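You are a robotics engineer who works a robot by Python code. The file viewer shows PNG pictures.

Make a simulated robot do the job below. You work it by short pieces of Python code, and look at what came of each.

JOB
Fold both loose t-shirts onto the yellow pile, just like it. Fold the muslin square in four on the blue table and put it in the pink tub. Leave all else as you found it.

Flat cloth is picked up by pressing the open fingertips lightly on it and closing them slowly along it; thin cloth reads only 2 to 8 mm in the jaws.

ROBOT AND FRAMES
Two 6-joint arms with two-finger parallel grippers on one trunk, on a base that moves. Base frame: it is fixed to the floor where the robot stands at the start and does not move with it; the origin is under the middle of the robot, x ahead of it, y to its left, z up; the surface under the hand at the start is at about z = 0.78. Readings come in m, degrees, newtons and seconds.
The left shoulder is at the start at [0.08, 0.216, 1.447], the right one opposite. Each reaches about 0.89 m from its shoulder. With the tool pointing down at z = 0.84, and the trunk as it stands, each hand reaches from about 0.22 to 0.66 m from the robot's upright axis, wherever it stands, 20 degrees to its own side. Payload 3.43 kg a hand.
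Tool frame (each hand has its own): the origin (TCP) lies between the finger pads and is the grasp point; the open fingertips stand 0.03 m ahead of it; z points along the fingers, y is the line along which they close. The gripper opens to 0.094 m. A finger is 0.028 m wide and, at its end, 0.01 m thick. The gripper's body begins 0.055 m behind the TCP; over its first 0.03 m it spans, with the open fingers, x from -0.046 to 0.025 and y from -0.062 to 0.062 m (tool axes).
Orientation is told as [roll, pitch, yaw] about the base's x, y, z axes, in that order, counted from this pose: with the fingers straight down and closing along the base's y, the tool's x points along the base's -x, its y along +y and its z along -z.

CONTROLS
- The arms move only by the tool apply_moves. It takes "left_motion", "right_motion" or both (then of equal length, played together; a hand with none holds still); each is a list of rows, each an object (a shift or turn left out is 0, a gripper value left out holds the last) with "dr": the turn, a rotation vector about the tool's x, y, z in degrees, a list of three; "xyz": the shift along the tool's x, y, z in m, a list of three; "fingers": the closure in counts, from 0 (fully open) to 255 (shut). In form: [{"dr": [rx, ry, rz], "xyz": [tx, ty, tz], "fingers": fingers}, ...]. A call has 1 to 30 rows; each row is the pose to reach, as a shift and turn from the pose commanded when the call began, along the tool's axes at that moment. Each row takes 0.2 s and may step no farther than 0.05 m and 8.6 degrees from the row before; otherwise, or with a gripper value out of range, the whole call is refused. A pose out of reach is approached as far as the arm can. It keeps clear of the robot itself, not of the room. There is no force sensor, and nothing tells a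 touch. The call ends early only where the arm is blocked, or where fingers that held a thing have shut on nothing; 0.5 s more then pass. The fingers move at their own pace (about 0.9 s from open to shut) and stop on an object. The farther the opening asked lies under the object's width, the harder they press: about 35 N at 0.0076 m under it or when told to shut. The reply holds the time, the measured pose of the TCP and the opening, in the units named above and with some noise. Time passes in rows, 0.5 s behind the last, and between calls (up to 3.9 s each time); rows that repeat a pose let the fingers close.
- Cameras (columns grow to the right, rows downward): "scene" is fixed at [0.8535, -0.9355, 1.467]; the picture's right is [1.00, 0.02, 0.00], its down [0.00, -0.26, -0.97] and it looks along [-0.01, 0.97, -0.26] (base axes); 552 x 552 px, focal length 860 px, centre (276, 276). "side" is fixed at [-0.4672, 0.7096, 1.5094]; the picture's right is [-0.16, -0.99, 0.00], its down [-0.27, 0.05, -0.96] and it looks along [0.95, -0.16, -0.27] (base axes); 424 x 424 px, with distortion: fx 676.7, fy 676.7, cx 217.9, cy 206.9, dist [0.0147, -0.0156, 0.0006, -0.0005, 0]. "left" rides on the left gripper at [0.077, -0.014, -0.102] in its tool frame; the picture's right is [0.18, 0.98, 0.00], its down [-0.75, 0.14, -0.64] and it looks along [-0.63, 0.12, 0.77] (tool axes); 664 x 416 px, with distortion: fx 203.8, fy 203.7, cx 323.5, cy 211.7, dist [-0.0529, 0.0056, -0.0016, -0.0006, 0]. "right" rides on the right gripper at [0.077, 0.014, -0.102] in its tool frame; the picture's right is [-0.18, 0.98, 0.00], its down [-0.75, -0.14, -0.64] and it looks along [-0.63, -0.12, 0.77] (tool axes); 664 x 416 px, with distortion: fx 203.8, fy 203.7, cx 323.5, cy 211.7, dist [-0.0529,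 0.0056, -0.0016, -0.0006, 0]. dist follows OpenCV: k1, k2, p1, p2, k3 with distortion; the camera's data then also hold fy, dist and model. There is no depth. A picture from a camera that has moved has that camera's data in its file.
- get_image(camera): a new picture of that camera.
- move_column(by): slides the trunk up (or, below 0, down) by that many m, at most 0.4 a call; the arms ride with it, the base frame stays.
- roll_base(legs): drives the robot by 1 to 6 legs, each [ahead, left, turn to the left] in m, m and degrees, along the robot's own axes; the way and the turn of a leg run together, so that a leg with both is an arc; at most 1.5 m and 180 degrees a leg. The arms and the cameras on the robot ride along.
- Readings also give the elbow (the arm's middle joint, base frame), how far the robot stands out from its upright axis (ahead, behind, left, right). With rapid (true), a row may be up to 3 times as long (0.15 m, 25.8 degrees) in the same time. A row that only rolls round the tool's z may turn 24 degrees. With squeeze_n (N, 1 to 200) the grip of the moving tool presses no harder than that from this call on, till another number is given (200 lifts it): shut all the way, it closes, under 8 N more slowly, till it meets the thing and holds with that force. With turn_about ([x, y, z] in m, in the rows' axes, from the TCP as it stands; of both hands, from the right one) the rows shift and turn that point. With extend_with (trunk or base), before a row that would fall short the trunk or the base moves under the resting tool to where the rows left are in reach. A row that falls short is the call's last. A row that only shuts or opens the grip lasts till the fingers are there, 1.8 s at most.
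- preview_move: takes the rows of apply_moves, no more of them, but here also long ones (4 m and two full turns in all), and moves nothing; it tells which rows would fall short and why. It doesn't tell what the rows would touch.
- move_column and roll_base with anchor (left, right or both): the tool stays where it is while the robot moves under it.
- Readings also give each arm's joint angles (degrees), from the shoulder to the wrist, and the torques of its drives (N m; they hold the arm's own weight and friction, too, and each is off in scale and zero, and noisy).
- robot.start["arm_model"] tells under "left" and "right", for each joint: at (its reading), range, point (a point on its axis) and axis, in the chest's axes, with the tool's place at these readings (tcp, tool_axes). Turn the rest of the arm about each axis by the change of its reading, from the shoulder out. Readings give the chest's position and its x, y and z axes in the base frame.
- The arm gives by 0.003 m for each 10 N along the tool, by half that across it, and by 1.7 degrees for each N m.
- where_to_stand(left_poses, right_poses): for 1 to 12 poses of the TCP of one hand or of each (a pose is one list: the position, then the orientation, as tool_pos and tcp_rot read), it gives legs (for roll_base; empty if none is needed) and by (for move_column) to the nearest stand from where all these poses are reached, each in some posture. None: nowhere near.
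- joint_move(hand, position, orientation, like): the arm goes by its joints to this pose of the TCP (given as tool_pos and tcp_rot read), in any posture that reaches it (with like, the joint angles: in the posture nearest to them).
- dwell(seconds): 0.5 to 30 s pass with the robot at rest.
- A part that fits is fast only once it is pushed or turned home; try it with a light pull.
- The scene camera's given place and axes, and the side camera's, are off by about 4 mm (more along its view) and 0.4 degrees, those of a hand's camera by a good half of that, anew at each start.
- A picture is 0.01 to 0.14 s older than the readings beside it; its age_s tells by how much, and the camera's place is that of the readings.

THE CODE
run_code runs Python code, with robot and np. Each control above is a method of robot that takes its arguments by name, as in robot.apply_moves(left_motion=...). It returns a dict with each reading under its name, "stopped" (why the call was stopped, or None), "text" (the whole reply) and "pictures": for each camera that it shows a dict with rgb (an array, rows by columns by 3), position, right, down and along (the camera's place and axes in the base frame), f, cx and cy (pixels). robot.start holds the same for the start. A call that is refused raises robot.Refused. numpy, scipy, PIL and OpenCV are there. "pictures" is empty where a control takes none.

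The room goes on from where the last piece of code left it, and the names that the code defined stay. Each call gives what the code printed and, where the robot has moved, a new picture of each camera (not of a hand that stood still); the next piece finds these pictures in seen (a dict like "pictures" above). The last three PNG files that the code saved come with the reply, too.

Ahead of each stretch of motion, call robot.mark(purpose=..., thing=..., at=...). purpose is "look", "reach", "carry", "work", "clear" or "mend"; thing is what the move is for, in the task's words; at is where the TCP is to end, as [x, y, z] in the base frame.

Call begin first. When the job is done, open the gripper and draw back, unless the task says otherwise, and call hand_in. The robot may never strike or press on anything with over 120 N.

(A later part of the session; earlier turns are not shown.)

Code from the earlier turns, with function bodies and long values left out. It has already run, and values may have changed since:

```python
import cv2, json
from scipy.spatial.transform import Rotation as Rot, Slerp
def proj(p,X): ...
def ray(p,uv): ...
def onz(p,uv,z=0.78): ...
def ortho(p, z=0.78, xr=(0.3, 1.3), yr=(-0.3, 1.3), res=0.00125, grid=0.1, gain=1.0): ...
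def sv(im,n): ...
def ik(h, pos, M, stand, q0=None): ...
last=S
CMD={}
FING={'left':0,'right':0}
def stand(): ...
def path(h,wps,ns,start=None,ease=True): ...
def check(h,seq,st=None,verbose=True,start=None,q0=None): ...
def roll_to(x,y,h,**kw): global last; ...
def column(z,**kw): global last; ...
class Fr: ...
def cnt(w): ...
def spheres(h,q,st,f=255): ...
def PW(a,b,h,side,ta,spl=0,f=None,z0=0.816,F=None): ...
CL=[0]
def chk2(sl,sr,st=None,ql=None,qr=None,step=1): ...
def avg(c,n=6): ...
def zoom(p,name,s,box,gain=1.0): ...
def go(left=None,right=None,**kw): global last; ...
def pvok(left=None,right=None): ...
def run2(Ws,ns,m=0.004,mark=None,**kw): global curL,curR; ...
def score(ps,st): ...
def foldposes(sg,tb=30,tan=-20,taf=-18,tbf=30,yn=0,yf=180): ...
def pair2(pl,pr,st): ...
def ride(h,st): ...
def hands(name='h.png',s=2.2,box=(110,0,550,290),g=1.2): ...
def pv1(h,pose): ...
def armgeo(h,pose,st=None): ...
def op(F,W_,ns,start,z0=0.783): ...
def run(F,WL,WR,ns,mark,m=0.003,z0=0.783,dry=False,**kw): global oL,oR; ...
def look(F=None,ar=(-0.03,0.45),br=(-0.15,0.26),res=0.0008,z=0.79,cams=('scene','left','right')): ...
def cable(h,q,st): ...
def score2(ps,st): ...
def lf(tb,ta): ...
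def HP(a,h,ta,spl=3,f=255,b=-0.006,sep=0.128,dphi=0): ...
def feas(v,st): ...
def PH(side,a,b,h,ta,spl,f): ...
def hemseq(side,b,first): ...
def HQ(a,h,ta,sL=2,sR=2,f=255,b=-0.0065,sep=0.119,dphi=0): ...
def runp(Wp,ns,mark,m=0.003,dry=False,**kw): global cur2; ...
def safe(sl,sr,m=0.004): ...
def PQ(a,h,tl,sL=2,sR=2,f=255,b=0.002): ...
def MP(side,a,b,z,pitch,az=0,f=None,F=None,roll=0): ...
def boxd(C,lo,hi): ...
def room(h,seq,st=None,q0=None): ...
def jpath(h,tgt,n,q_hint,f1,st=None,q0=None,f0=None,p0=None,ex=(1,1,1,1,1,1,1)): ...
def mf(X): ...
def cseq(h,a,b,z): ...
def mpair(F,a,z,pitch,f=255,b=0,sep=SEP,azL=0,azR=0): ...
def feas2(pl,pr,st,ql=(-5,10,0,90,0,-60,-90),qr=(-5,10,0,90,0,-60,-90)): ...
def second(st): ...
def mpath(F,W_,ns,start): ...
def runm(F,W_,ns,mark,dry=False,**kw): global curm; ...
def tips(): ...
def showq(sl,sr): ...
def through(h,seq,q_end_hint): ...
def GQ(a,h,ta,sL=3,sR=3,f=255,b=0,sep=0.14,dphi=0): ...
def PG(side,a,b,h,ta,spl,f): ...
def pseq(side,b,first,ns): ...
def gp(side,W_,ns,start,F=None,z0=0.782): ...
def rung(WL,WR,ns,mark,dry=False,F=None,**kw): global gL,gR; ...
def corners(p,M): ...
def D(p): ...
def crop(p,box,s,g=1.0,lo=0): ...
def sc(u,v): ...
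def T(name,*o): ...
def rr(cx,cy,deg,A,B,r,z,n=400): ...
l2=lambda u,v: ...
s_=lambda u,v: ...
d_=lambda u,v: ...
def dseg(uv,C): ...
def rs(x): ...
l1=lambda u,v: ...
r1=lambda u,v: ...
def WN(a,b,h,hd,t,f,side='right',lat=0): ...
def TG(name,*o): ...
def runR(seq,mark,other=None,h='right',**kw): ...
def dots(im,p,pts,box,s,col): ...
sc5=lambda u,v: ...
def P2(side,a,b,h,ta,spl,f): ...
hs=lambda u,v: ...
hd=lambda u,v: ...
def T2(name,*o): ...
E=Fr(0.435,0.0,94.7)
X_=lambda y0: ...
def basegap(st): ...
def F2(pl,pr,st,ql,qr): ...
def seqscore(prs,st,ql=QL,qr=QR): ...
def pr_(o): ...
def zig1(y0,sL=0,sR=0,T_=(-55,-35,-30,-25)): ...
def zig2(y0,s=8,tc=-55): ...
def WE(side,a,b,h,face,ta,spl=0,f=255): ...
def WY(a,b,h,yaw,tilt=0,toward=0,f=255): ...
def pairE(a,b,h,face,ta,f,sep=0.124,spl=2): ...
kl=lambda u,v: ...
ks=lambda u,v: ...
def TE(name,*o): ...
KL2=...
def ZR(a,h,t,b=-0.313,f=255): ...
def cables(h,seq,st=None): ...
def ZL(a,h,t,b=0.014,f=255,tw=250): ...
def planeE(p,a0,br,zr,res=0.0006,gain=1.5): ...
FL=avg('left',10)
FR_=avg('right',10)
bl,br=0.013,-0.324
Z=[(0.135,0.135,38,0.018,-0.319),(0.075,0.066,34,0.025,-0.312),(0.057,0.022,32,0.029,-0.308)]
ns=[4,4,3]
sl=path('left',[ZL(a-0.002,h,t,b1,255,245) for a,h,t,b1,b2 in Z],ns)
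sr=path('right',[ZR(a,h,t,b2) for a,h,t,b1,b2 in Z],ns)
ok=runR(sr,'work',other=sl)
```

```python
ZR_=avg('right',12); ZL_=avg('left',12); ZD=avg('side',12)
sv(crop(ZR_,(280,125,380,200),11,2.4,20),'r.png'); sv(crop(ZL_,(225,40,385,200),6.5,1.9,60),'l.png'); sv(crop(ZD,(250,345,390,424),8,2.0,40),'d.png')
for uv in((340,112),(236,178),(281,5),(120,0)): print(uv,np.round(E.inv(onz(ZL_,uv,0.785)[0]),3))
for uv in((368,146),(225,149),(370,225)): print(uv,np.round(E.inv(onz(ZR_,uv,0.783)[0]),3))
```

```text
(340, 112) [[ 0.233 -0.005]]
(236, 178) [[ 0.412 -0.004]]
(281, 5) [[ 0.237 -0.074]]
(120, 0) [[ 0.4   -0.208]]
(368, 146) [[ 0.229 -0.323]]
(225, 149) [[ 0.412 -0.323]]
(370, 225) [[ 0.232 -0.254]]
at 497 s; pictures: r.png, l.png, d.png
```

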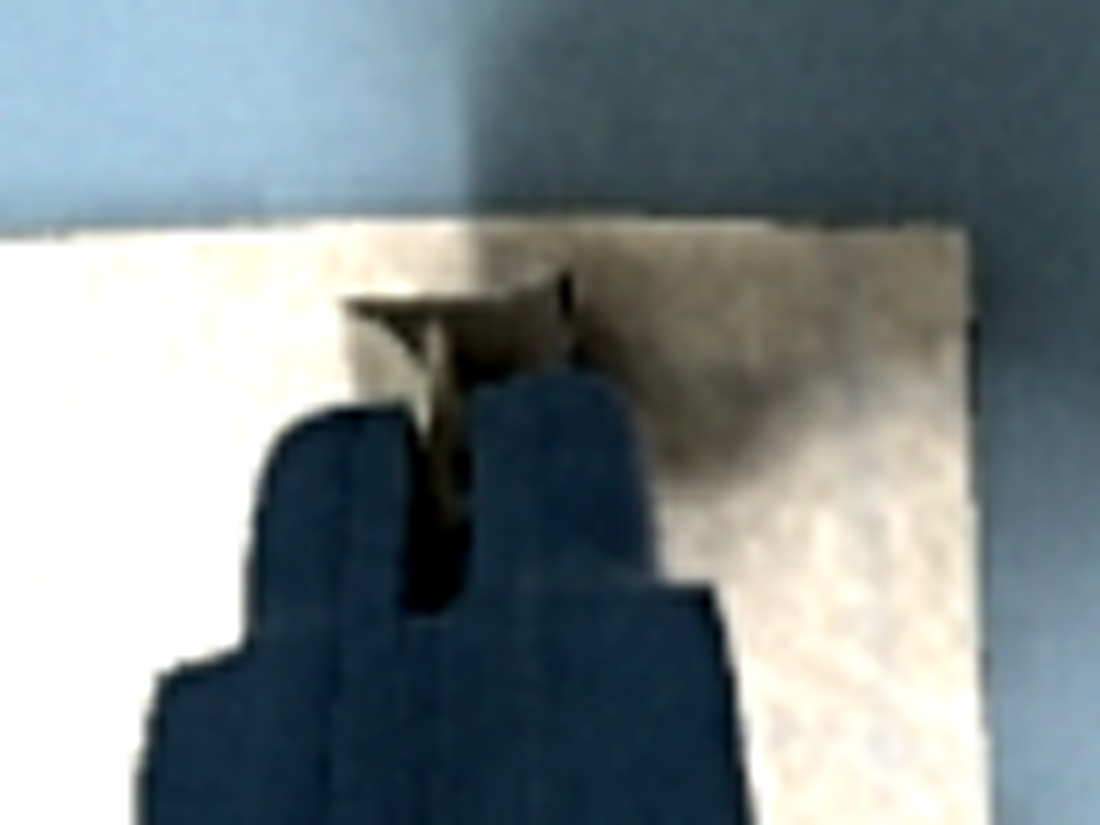

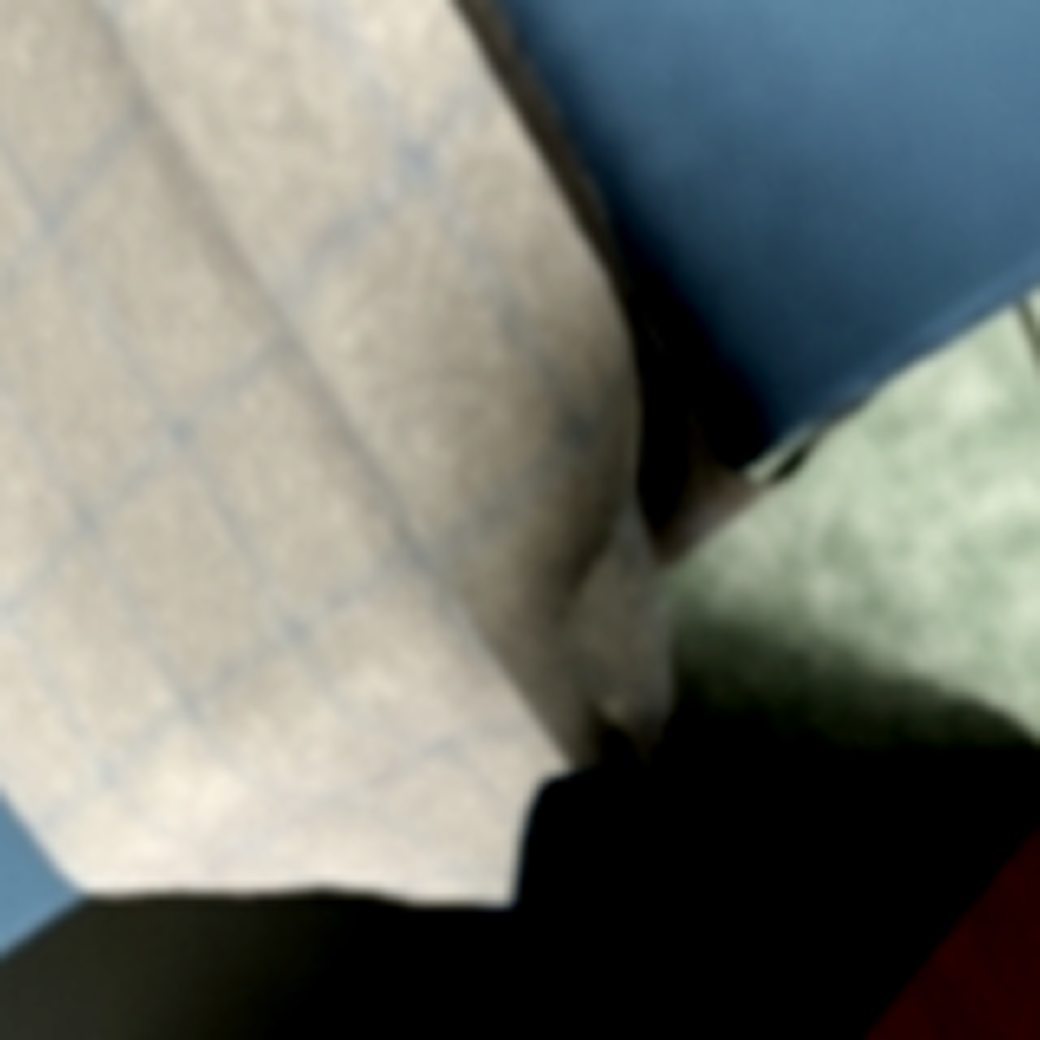

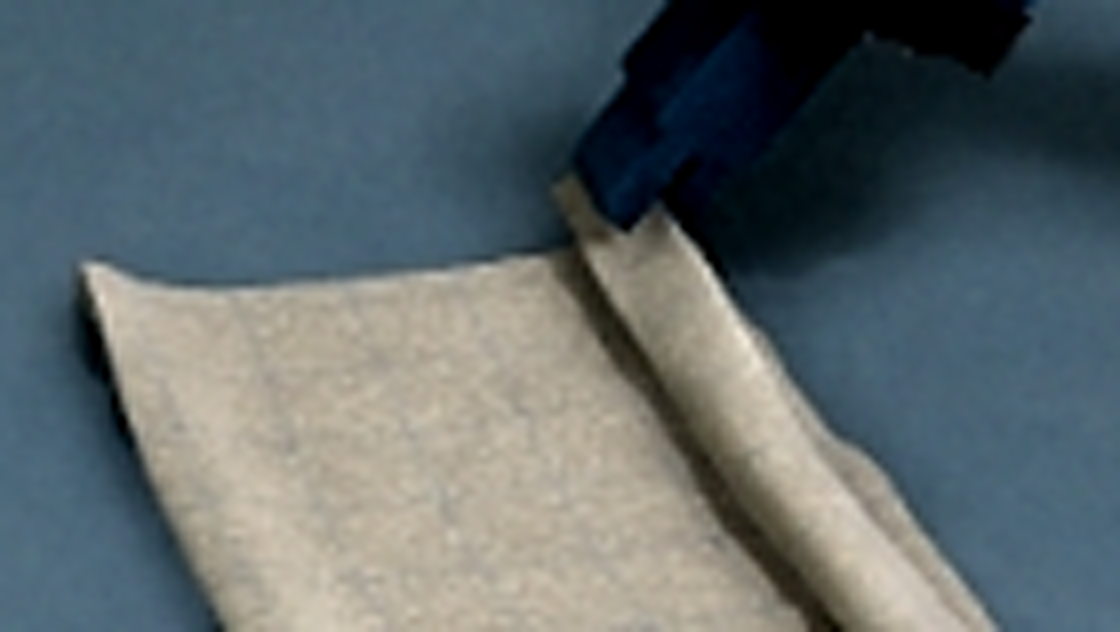

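```python
sr=path('right',[ZR(0.045,0.018,32,-0.308),ZR(0.040,0.018,31,-0.308,cnt(0.028)),ZR(0.012,0.022,28,-0.308,cnt(0.030)),ZR(0.02,0.06,22,-0.308,cnt(0.030))],[2,2,3,3])
sl=path('left',[ZL(0.050,0.010,34,0.029,255,242),ZL(0.048,0.009,34,0.030,cnt(0.022),242),ZL(0.022,0.012,34,0.052,cnt(0.026),242),ZL(0.015,0.05,32,0.066,cnt(0.035),242)],[2,2,3,3])
print(cables('left',sl))
ok=runR(sr,'clear',other=sl)
if ok:
    look(E,(0.16,0.48),(-0.38,0.08),res=0.0008,z=0.783,cams=('scene','right')); hands('h.png',2.6,(160,0,560,250),1.2); zoom(avg('scene',6),'s.png',4.5,(0,410,250,552),2.0)
```

```text
0.072
left n 10 step 0.018 1.3 elbow z 1.01 qmin [-34. -16.   0. 103. -25. -77. 121.] qmax [-30.  -9.   0. 116. -22. -67. 126.] ok []
right n 10 step 0.019 2.0 elbow z 1.04 qmin [  -0.   21.    0.   62.    9.  -75. -136.] qmax [   2.   25.    0.   72.   18.  -58. -131.] ok []
clearance 0.151 at 9 end 0.151
room 0.093
t 499.3 stopped None stand [ 0.172 -0.176 52.1    1.369]
left [0.3446, 0.1949, 0.857] [-31.5, -6.4, 141.9] w 0.0353 cmd [0.3441 0.1948 0.8574] q [-33.5, -16.0, 0.0, 116.2, -22.2, -76.9, 122.3] tq [0.15, 3.57, -0.07, 6.01, -0.66, 0.23, -0.06]
right [0.7206, 0.2323, 0.8701] [-22.1, 7.5, -178.4] w 0.0289 cmd [0.7207 0.2331 0.8695] q [-0.8, 24.9, 0.0, 72.1, 8.5, -75.3, -130.9] tq [-1.4, 10.69, 0.08, 3.87, 0.26, 0.74, -0.06]
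at 499 s; pictures: scene, right, left, side, o.png, h.png, s.png
```

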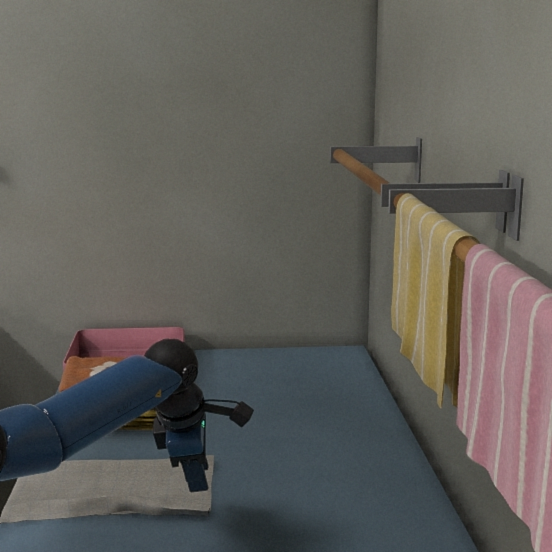

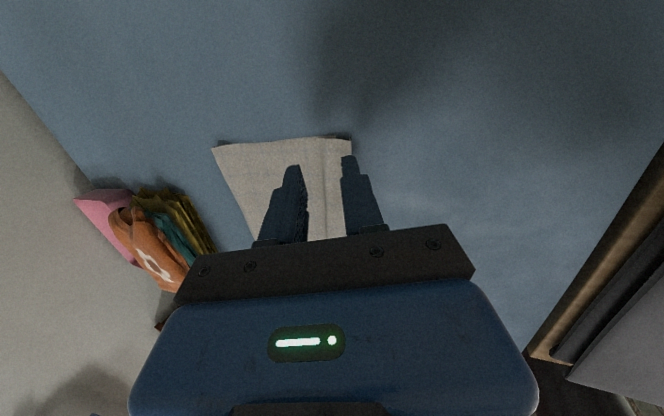

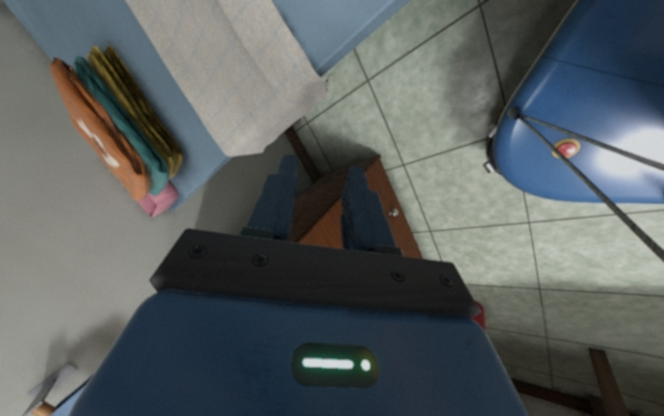

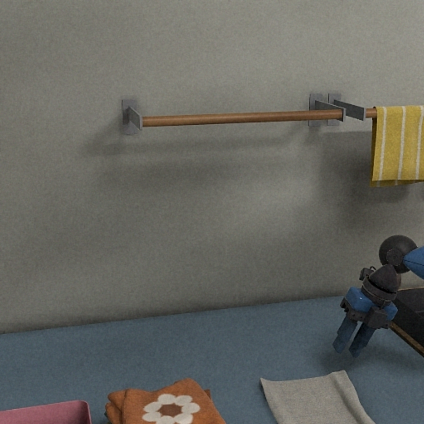

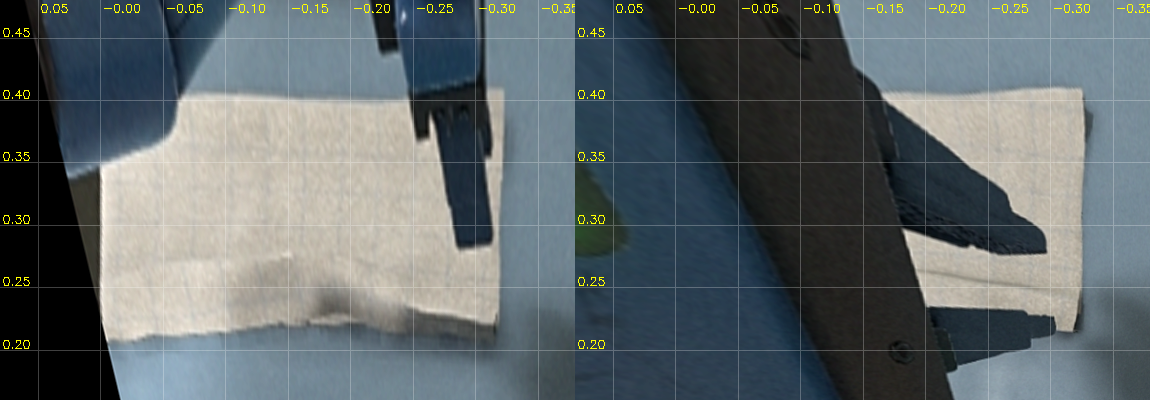

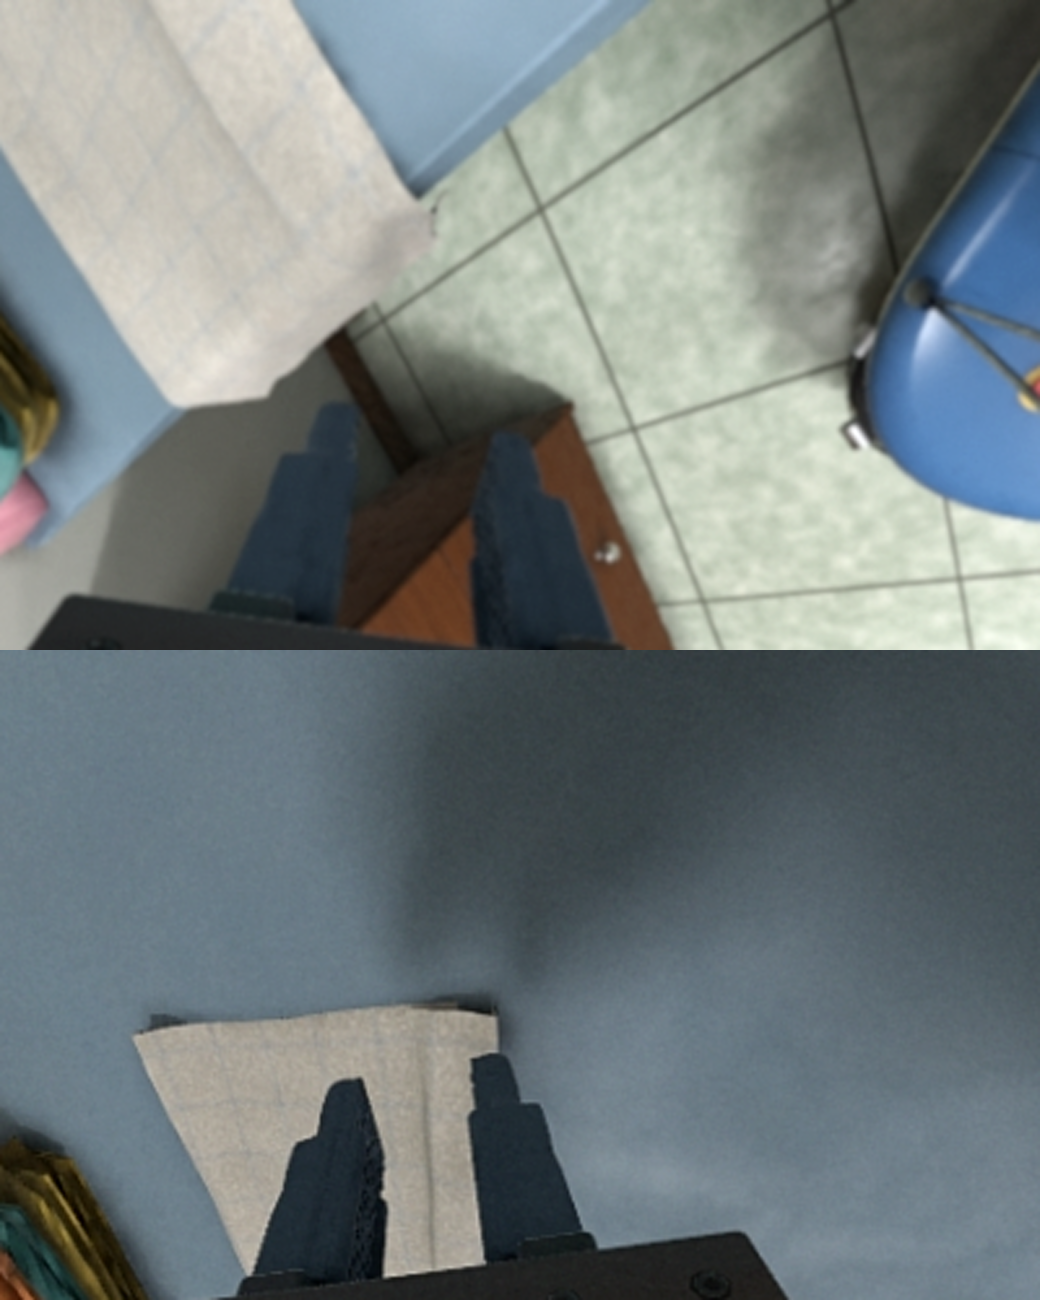

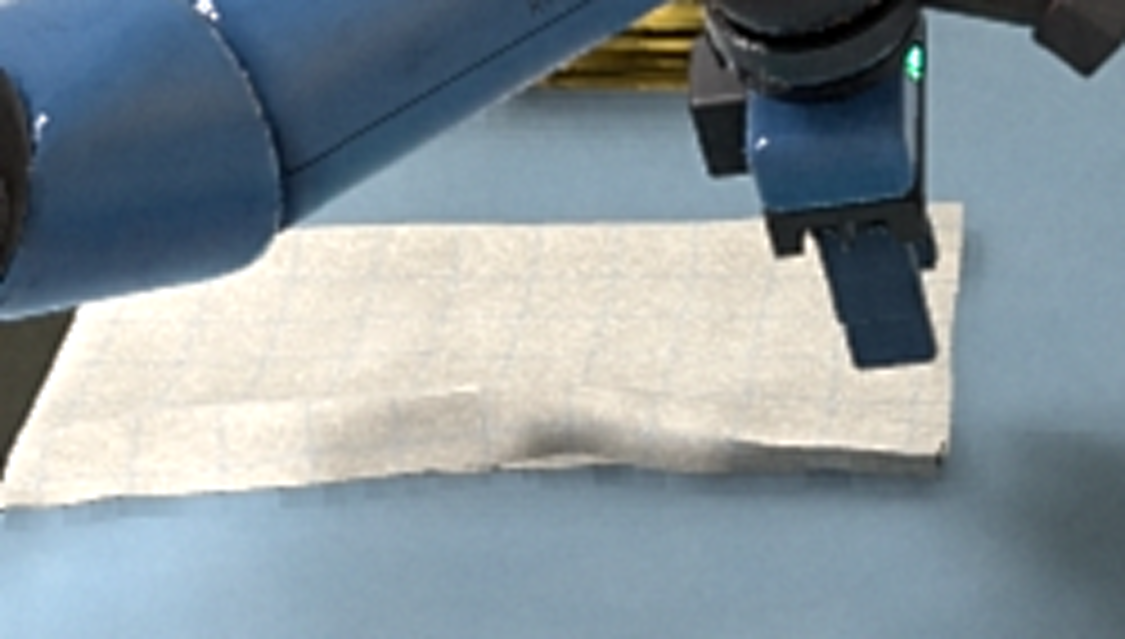

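```python
OL=avg('left',12)
for nm,uv in(('far',(264,151)),('mid',(296,123)),('near',(328,92))):
    d=ray(OL,uv)[0]; o=OL['position']; out=[]
    for z in(0.77,0.76,0.75,0.74,0.73): out.append(np.round(E.inv(o+d*(z-o[2])/d[2])[0],3).tolist())
    print(nm,out)
for uv in((229,156),(322,74),(380,24)): print('edge',np.round(E.inv(onz(OL,uv,0.78)[0]),4))
print(np.round(E.inv(OL['position']),3),OL['position'])
sv(crop(OL,(200,20,400,180),5.5,2.0,60),'l.png')
```

```text
far [[0.343, 0.02], [0.357, 0.018], [0.37, 0.017], [0.383, 0.016], [0.397, 0.015]]
mid [[0.27, 0.015], [0.279, 0.014], [0.288, 0.012], [0.297, 0.011], [0.306, 0.01]]
near [[0.22, 0.01], [0.226, 0.008], [0.232, 0.007], [0.238, 0.005], [0.244, 0.003]]
edge [[ 0.4101 -0.0022]]
edge [[ 0.2113 -0.0019]]
edge [[ 0.1584 -0.0024]]
[[0.114 0.039]] [0.3872 0.1104 0.9423]
at 499 s; pictures: l.png
```

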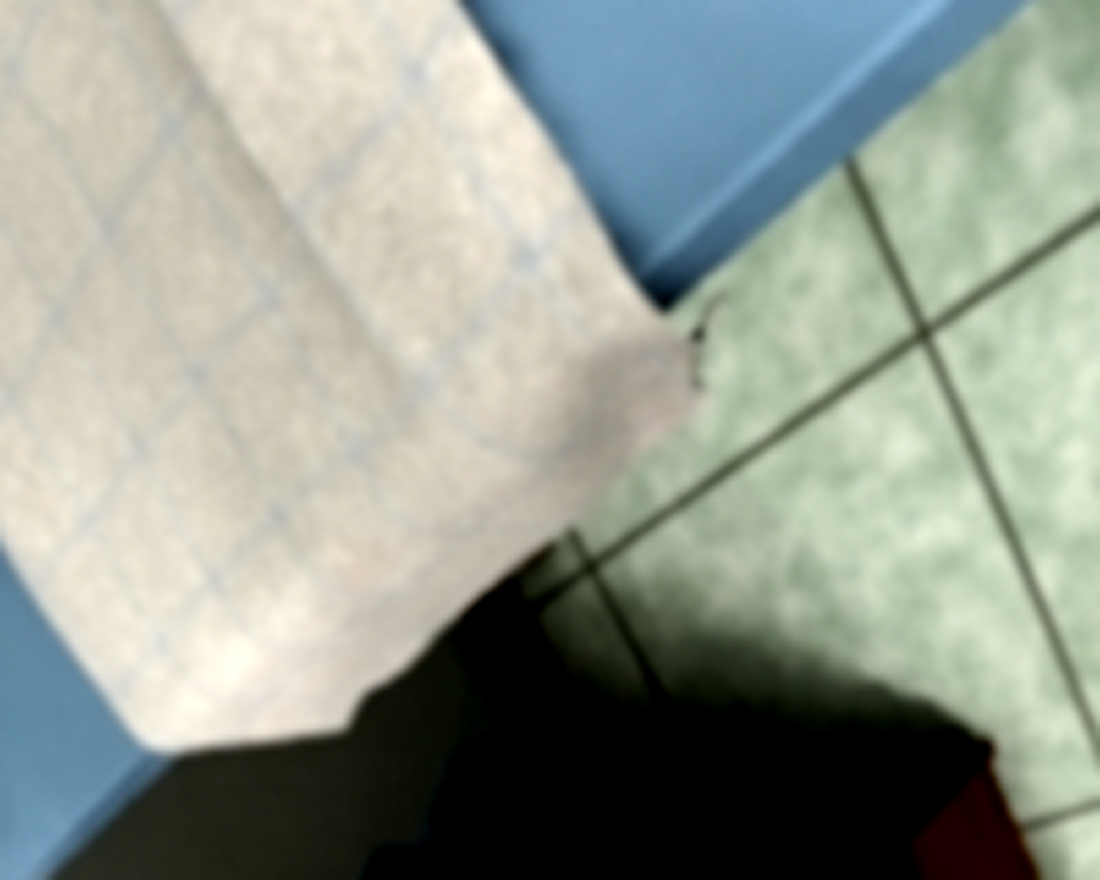

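```python
def DR(b,h): return WE('right',0.308,b,h,94.7,-30,-12,255)
sr=path('right',[DR(-0.288,0.03),DR(-0.286,0.0055),DR(-0.310,0.0055),DR(-0.311,0.045)],[4,3,5,3])
ok=runR(sr,'work')
if ok:
    look(E,(0.16,0.48),(-0.38,0.08),res=0.0008,z=0.783,cams=('scene','right')); OL2=avg('left',10); sv(crop(OL2,(200,0,400,180),5.5,2.0,60),'l.png')
```

```text
right n 15 step 0.034 2.2 elbow z 1.06 qmin [  -8.   27.    0.   40.    8.  -69. -129.] qmax [  -3.   36.    0.   67.   10.  -45. -125.] ok []
clearance 0.115 at 5 end 0.133
room 0.121
t 502.7 stopped None stand [ 0.172 -0.176 52.1    1.369]
left [0.3442, 0.1953, 0.8572] [-31.5, -6.5, 141.9] w 0.0353 cmd [0.3441 0.1948 0.8574] q [-33.4, -16.0, 0.0, 116.3, -22.2, -76.9, 122.2] tq [0.39, 3.38, -0.05, 6.26, -0.59, 0.3, 0.0]
right [0.7143, 0.3164, 0.8531] [-30.4, 10.4, 178.7] w 0.0 cmd [0.7147 0.3173 0.8524] q [-6.1, 33.3, 0.0, 52.5, 8.7, -54.8, -126.6] tq [-1.61, 11.17, 0.81, 4.2, 0.22, 0.78, 0.06]
at 503 s; pictures: scene, right, side, o.png, l.png
```

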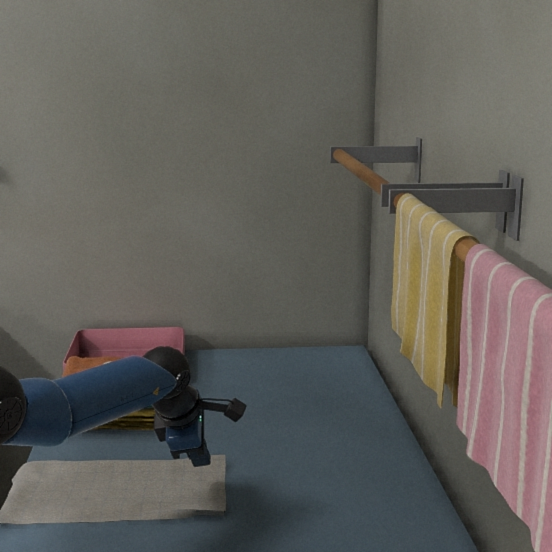

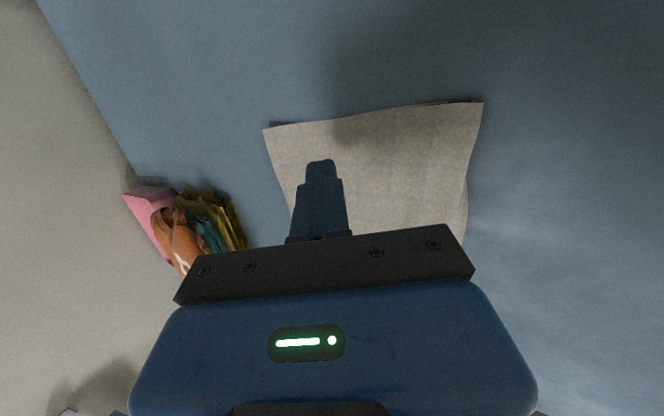

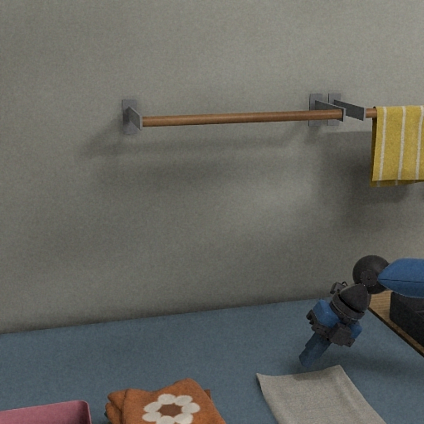

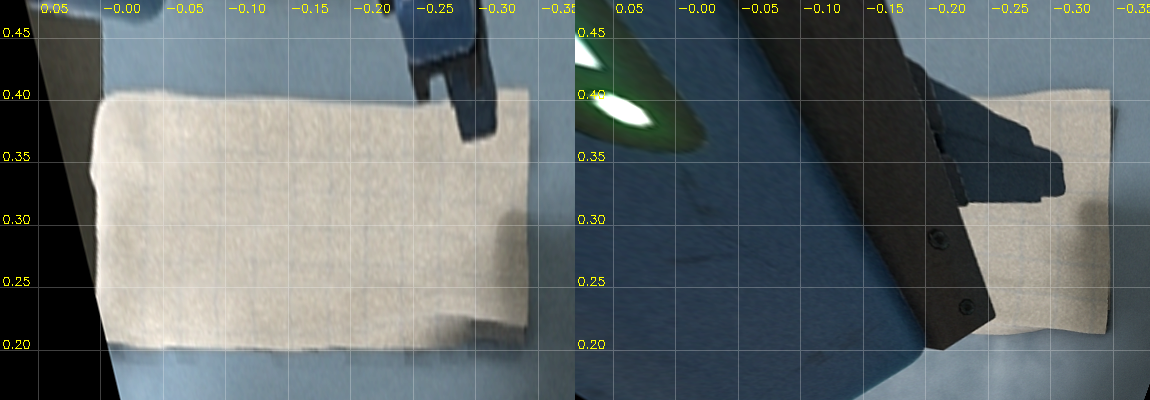

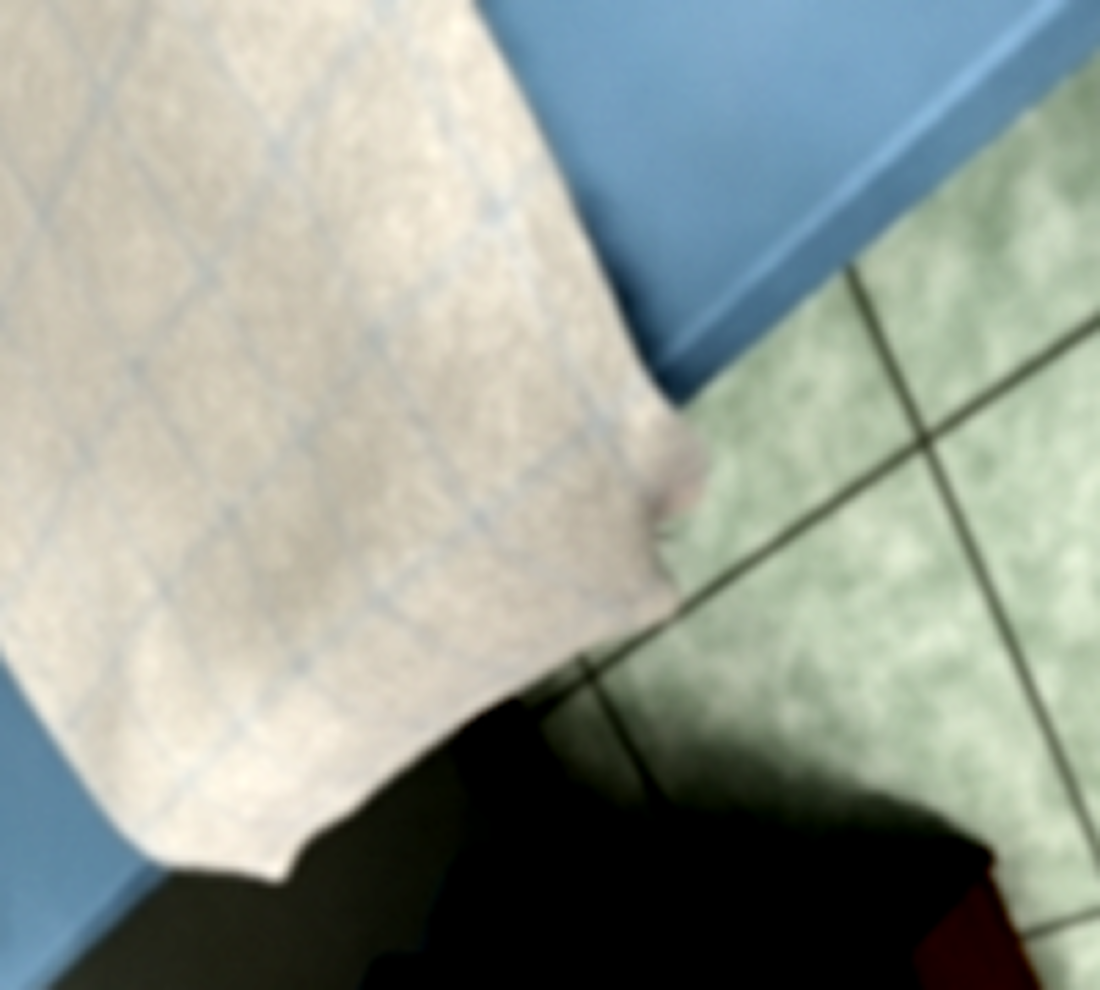

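```python
o=E(0,-0.004,0); X2=Fr(o[0],o[1],4.7)
def XP2(a,h,ta,f=255,bl=0.385,br=0.250,s=6): return PW(a,bl,h,'left',ta,s,f,0.782,X2),PW(a,br,h,'right',ta,s,f,0.782,X2)
prs=[XP2(-0.07,0.02,-70),XP2(-0.005,-0.003,-70),XP2(-0.005,-0.003,-85),XP2(0.02,0.16,-50),XP2(-0.02,0.33,-60),XP2(0.17,0.19,-35),XP2(-0.004,0.01,-55)]
for st in[(-0.05,0.05,28,1.37),(-0.08,0.05,28,1.37),(-0.1,0.08,22,1.37),(-0.06,0.0,35,1.37),(-0.1,0.02,30,1.37),(-0.12,0.06,25,1.37)]:
    print(st,pr_(seqscore(prs,st,(-20,0,0,90,0,-30,-90),(20,0,0,90,0,-30,-90))[4]),'base %.3f'%basegap(st))
```

```text
(-0.05, 0.05, 28, 1.37) E7:60/6/15 E11:59/37/-7 E70:52/31/-66 61/63/117 61/38/120 61/109/153 61/49/60 base 0.077
(-0.08, 0.05, 28, 1.37) E4:60/21/15 E11:59/50/-7 E70:52/45/-66 61/74/119 61/51/124 61/113/160 61/61/60 base 0.078
(-0.1, 0.08, 22, 1.37) 61/25/15 E8:60/52/-7 E67:53/47/-66 61/74/107 61/53/117 61/110/149 61/63/60 base 0.050
(-0.06, 0.0, 35, 1.37) E9:59/21/15 E17:58/49/-7 E75:50/44/-66 61/73/120 61/50/130 61/110/160 61/60/60 base 0.129
(-0.1, 0.02, 30, 1.37) E4:60/32/15 E15:59/58/-7 E73:51/53/-66 61/79/123 61/58/132 61/114/160 61/68/60 base 0.111
(-0.12, 0.06, 25, 1.37) 61/36/15 E10:59/62/-7 E69:53/57/-66 61/82/115 61/63/129 61/115/160 61/71/60 base 0.074
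at 503 s; pictures: none, as the robot has not moved
```

```python
def room(h,seq,st=None,q0=None):
    """least gap between the arm (without fingers) and the drawers, the shirt pile and the table tops"""
    st=st or stand(); q=last[h+'_joint angles'] if q0 is None else q0; g=9
    for p,M,f in seq:
        q=ik(h,p,M,st,q)[0]; C,r=spheres(h,q,st); n=len(C)-6
        CX=np.c_[X2.inv(C),C[:,2]]
        g=min(g,(boxd(C,(-1,0.49,0),(0.16,1.1,0.94))-r).min(),(boxd(C,(0.41,0.525,0),(0.645,0.72,0.875))-r).min()+0.01,(boxd(CX[:n],(0,-1,0.74),(1,1.1,0.785))-r[:n]).min())
    return g
prs=[XP2(-0.07,0.02,-70),XP2(-0.005,-0.003,-70),XP2(-0.005,-0.003,-80),XP2(0.02,0.16,-55),XP2(-0.02,0.33,-65),XP2(0.17,0.19,-35),XP2(-0.004,0.01,-55)]
for st in[(-0.1,0.06,24,1.31),(-0.1,0.06,24,1.28),(-0.13,0.06,24,1.28),(-0.13,0.08,20,1.30),(-0.16,0.08,20,1.28),(-0.13,0.03,28,1.28)]:
    o=seqscore(prs,st,(-20,0,0,90,0,-30,-90),(20,0,0,90,0,-30,-90))[4]; print(st,pr_(o),'base %.3f'%basegap(st))
st=(-0.13,0.06,24,1.29); ql,qr=(-20,0,0,90,0,-30,-90),(20,0,0,90,0,-30,-90)
for pl,pr in prs:
    e,d,cb,g,ql,qr=F2(pl,pr,st,ql,qr); print(np.round(ql),np.round(qr),np.round(ik('left',pl[0],pl[1],st,ql)[3],2))
```

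```text
(-0.1, 0.06, 24, 1.31) 61/25/22 61/52/62 E22:59/48/66 61/70/100 61/50/107 61/110/128 61/63/69 base 0.070
(-0.1, 0.06, 24, 1.28) 61/25/22 61/52/62 E9:60/48/63 61/70/95 61/50/96 61/110/113 61/63/69 base 0.070
(-0.13, 0.06, 24, 1.28) 61/39/22 61/63/62 E9:60/60/63 61/79/92 61/61/95 61/114/128 61/72/69 base 0.075
(-0.13, 0.08, 20, 1.3) 61/35/22 61/60/62 E16:59/56/64 61/75/87 61/57/90 61/110/119 61/69/69 base 0.055
(-0.16, 0.08, 20, 1.28) 61/48/22 61/69/62 E8:60/66/62 61/83/83 61/67/84 61/113/127 61/77/68 base 0.063
(-0.13, 0.03, 28, 1.28) 61/42/22 61/66/62 E12:59/63/64 61/82/104 61/64/112 61/114/155 61/75/69 base 0.107
[  -4.  -12.    0.  100.   48.  -28. -140.] [-48.  -5.   0.  94. -68. -62.  -7.] [-0.18  0.28  0.93]
[  -7.   -1.    0.   86.   50.  -23. -143.] [-38.   1.   0.  84. -69. -51.  -6.] [-0.12  0.3   0.93]
[  -7.   -2.    0.   82.   79.  -18. -171.] [-39.   2.   0.  75. -88. -52.  10.] [-0.12  0.3   0.93]
[  -9.   11.    0.  111.   16.  -69. -102.] [-31.   9.   0. 113. -35. -78. -49.] [-0.04  0.32  0.94]
[ -7.  17.   0. 133.  18. -86. -97.] [-39.  19.   0. 130. -45. -94. -63.] [-0.01  0.33  0.96]
[-12.  47.   0.  66.  10. -79. -98.] [-14.  38.   0.  84. -13. -89. -62.] [0.14 0.35 1.07]
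[  -8.    2.    0.   94.   22.  -44. -113.] [-34.   2.   0.  94. -43. -60. -30.] [-0.1   0.3   0.93]
at 503 s; pictures: none, as the robot has not moved
```

```python
sv(np.hstack([ortho(p_,0.0,(-1.2,0.6),(-1.0,0.9),0.004,0.2,1.4) for p_ in(OL2,KL2,FL)]),'o.png')
```

```text
at 503 s; pictures: o.png
```

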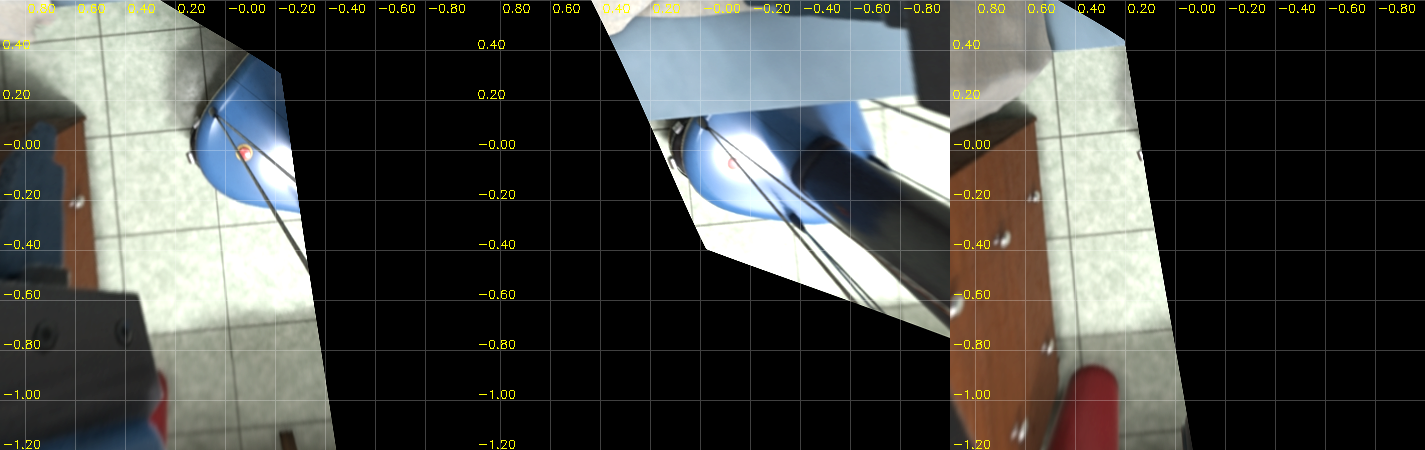

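```python
robot.mark(purpose='reach',thing='muslin square',at=[0.596,0.241,0.853])
roll_to(-0.11,0.05,25)
print([np.round(X2.inv(t),3) for t in tips()])
tl,tr=XP2(-0.065,0.085,-68,cnt(0.08))
p0,M0=CMD['left']; print(np.degrees(Rot.from_matrix(M0.T@tl[1]).as_rotvec()).round(1))
try: print(robot.preview_move(left_motion=[dict(dr=[0,0,20],xyz=[0,0,-0.01]),dict(dr=[0,0,40],xyz=[0,0,-0.02])])['text'])
except Exception as e: print(e)
```

```text
t 506.0 stopped None stand [-0.107  0.046 24.6    1.369]
left [0.2137, 0.3023, 0.8572] [-31.5, -6.4, 114.7] w 0.0353 cmd [0.2137 0.3023 0.8572] q [-33.4, -16.0, 0.0, 116.3, -22.2, -76.9, 122.2] tq [0.59, 3.33, -0.08, 6.34, -0.48, 0.35, -0.02]
right [0.5983, 0.241, 0.8533] [-30.4, 10.5, 151.5] w 0.0 cmd [0.5983 0.241  0.8533] q [-6.1, 33.4, 0.0, 52.4, 8.8, -54.8, -126.6] tq [-0.91, 12.1, -0.29, 4.25, 0.06, 0.85, 0.09]
[array([[-0.186,  0.328]]), array([[0.191, 0.237]])]
[ -36.9   53.4 -157.2]
every row is in reach
at 506 s; pictures: scene, right, left, side
```

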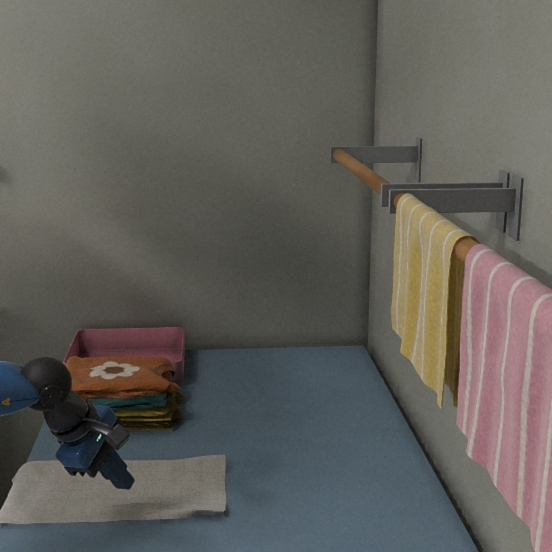

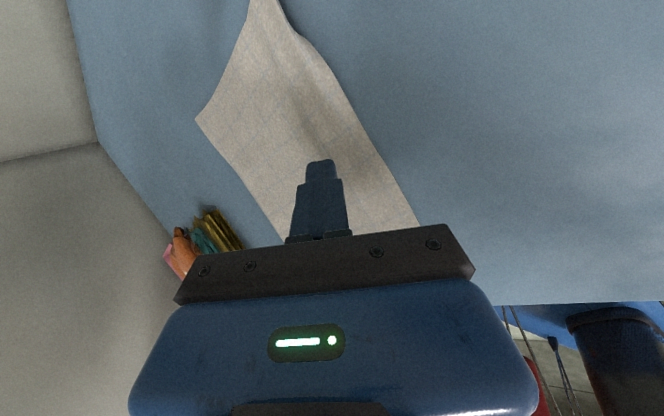

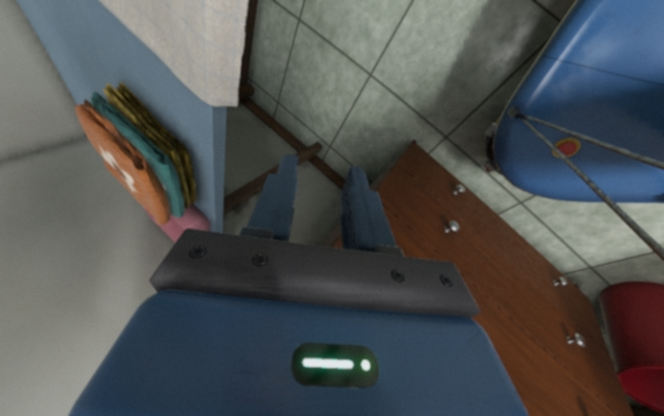

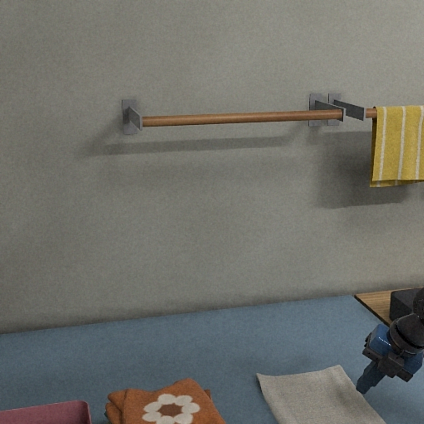

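```python
c8=cnt(0.08); tl,tr=XP2(-0.060,0.082,-68,c8)
p0,M0=CMD['left']; n1=8; pm=p0+0.45*(tl[0]-p0)+[0,0,0.01]
sl=[(p0+(pm-p0)*k/n1,M0@Rot.from_euler('z',21*k,degrees=True).as_matrix(),FING['left']) for k in range(1,n1+1)]
sl+=path('left',[tl],[8],start=sl[-1])
sr=path('right',[PW(0.07,0.225,0.092,'right',-48,8,cnt(0.04),0.782,Fr(X2.o[0],X2.o[1],4.7))[:1]+(WE('right',0.225,-0.07,0.092,33,-46,4)[1],cnt(0.04)),tr],[8,8])
check('left',sl); check('right',sr); chk2(sl,sr); print(room('left',sl),room('right',sr),cables('left',sl),cables('right',sr),pvok(sl,sr))
print([round(np.degrees(Rot.from_matrix(a_[1].T@b_[1]).magnitude()),1) for a_,b_ in zip(sl[:-1],sl[1:])])
```

```text
left n 16 step 0.009 21.0 elbow z 1.01 qmin [ -31.  -16.    0.   98.  -21.  -78. -144.] qmax [ -1.  -9.   0. 116.  51. -31.  99.] ok []
right n 16 step 0.019 4.3 elbow z 1.01 qmin [ -50.   -5.    0.   61.  -67.  -64. -122.] qmax [ -7.  29.   0. 100.   8. -49.  -5.] ok []
clearance 0.061 at 15 end 0.061
PREVIEW left hand would fall short: row 13, 14, 15, 16 (row 13: joint 6 at its end (1 is at the shoulder); short by 0.002 m and 93.0 degrees; another posture of the arm reaches the last pose; with extend_with the robot looks for a place from which the rows are in reach)
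0.030282042400402075 0.08988317925278735 0.079 0.034 False
[np.float64(21.0), np.float64(21.0), np.float64(21.0), np.float64(21.0), np.float64(21.0), np.float64(21.0), np.float64(21.0), np.float64(6.2), np.float64(6.2), np.float64(6.2), np.float64(6.2), np.float64(6.2), np.float64(6.2), np.float64(6.2), np.float64(6.2)]
at 506 s; pictures: scene, side
```

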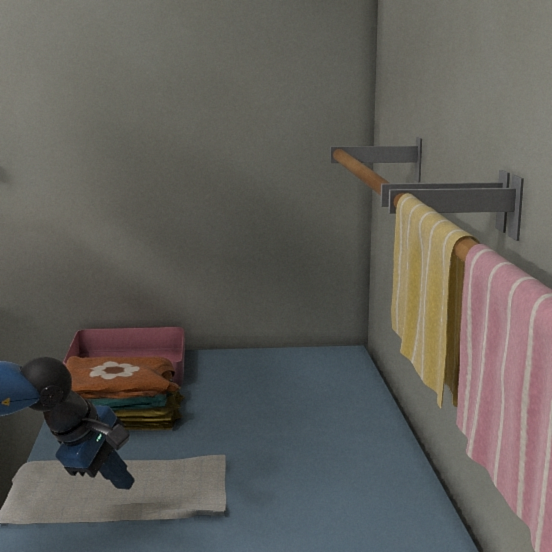

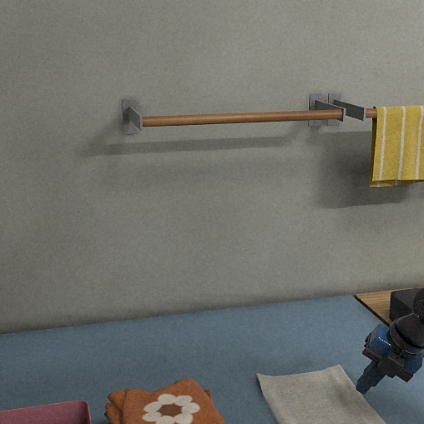

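```python
robot.mark(purpose='reach',thing='muslin square',at=tr[0].tolist())
ok=pvok(sl[:8],sr[:8]) and go(sl[:8],sr[:8])
ok=ok and pvok(sl[8:],sr[8:]) and go(sl[8:],sr[8:])
if ok:
    column(1.305); print([np.round(X2.inv(t),3) for t in tips()],[t[2].round(3) for t in tips()])
    hands('h.png',2.4,(130,0,560,260),1.3)
```

```text
Traceback (most recent call last):
  File "code220", line 2, in <module>
    ok=pvok(sl[:8],sr[:8]) and go(sl[:8],sr[:8])
                               ~~^^^^^^^^^^^^^^^
  File "code52", line 9, in go
    last=robot.apply_moves(**args,**kw)
Refused: row 1 steps farther than a row can; nothing moved
at 506 s; pictures: scene, side
```

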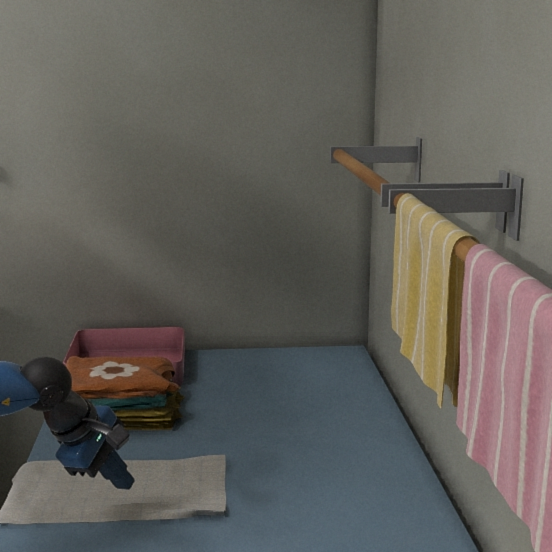

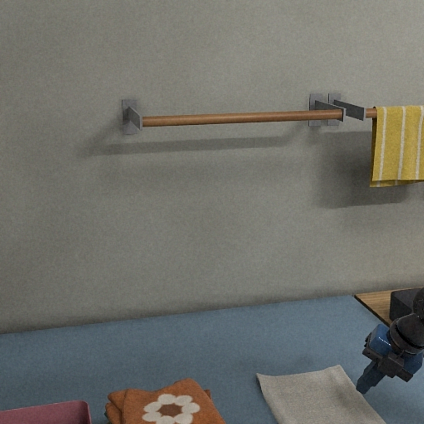

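```python
p0,M0=CMD['left']; N=25
Rt=M0.T@tl[1]; z_=Rt[:,2]; ax=np.cross([0,0,1],z_); sw=Rot.from_rotvec(ax/np.linalg.norm(ax)*np.arccos(z_[2])); tw=(sw.inv()*Rot.from_matrix(Rt)).as_rotvec()[2]%(2*np.pi)
print(np.degrees(tw),np.degrees(sw.magnitude()))
sl=[(p0+(tl[0]-p0)*k/N,M0@(Rot.from_rotvec(sw.as_rotvec()*k/N)*Rot.from_euler('z',tw*k/N)).as_matrix(),int(FING['left']+(c8-FING['left'])*k/N)) for k in range(1,N+1)]
sr=path('right',[(PW(0.07,0.215,0.092,'right',-48,8,0,0.782,X2)[0],WE('right',0.225,-0.07,0.092,33,-46,4)[1],cnt(0.04)),tr],[12,13])
a_=check('left',sl); b_=check('right',sr); chk2(sl,sr); print(room('left',sl),room('right',sr),cables('left',sl),cables('right',sr))
if a_ and b_ and CL[0]>0.01:
    robot.mark(purpose='reach',thing='muslin square',at=tr[0].tolist())
    ok=pvok(sl[:18],sr[:18]) and go(sl[:18],sr[:18])
    ok=ok and pvok(sl[18:],sr[18:]) and go(sl[18:],sr[18:])
    if ok:
        column(1.305); print([np.round(X2.inv(t),3) for t in tips()],[t[2].round(3) for t in tips()])
        hands('h.png',2.4,(130,0,560,260),1.3)
```

```text
190.74247875802192 44.73026569498162
left n 25 step 0.005 7.8 elbow z 1.01 qmin [ -31.  -18.    0.   98.  -21.  -74. -144.] qmax [ -1. -12.   0. 117.  51. -31. 113.] ok []
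right n 25 step 0.013 2.7 elbow z 1.01 qmin [ -50.   -5.    0.   59.  -67.  -64. -123.] qmax [ -7.  30.   0. 101.   8. -49.  -5.] ok []
clearance 0.061 at 23 end 0.061
0.028186472756873915 0.08773194779606322 0.079 0.034
t 510.3 stopped None stand [-0.107  0.046 24.6    1.369]
left [0.291, 0.3576, 0.8704] [43.0, -41.6, -49.4] w 0.0682 cmd [0.2901 0.3582 0.8701] q [-10.0, -15.9, 0.0, 107.4, 13.7, -35.8, -53.9] tq [0.38, 3.71, -0.09, 6.74, 0.14, 0.74, 0.04]
right [0.4059, 0.2188, 0.8912] [-56.1, -1.4, 114.1] w 0.0591 cmd [0.4056 0.2193 0.8915] q [-28.1, -4.6, 0.0, 101.3, -31.1, -48.2, -50.1] tq [-0.83, 3.87, -0.34, 5.43, -0.47, 1.0, -0.08]
t 512.2 stopped None stand [-0.107  0.046 24.6    1.37 ]
left [0.3206, 0.3799, 0.8754] [67.9, -2.0, -90.5] w 0.0783 cmd [0.3198 0.38   0.8752] q [-2.2, -11.6, 0.0, 98.4, 48.8, -29.9, -141.9] tq [0.15, 5.02, -0.04, 6.89, 0.52, 0.48, 0.01]
right [0.3315, 0.2387, 0.8753] [-68.3, -2.4, 100.4] w 0.08 cmd [0.3314 0.2392 0.8752] q [-49.1, -3.8, 0.0, 90.7, -67.3, -63.3, -5.1] tq [-0.35, 4.49, -0.09, 4.47, -1.1, 0.36, -0.05]
t 513.5 stopped None stand [-0.107  0.046 24.6    1.305]
left [0.3205, 0.3795, 0.8111] [67.9, -2.1, -90.9] w 0.0783 cmd [0.3205 0.3795 0.8111] q [-2.0, -11.5, 0.0, 98.3, 49.5, -30.3, -142.7] tq [0.49, 5.59, -0.06, 6.56, 0.38, 0.52, 0.13]
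right [0.3319, 0.2383, 0.8106] [-68.2, -2.4, 100.3] w 0.08 cmd [0.3319 0.2383 0.8106] q [-49.1, -3.7, 0.0, 90.5, -67.2, -63.3, -5.1] tq [-0.89, 4.15, 0.02, 4.13, -1.21, 0.56, 0.1]
[array([[-0.059,  0.384]]), array([[-0.06 ,  0.249]])] [np.float64(0.8), np.float64(0.799)]
at 514 s; pictures: scene, right, left, side, h.png
```

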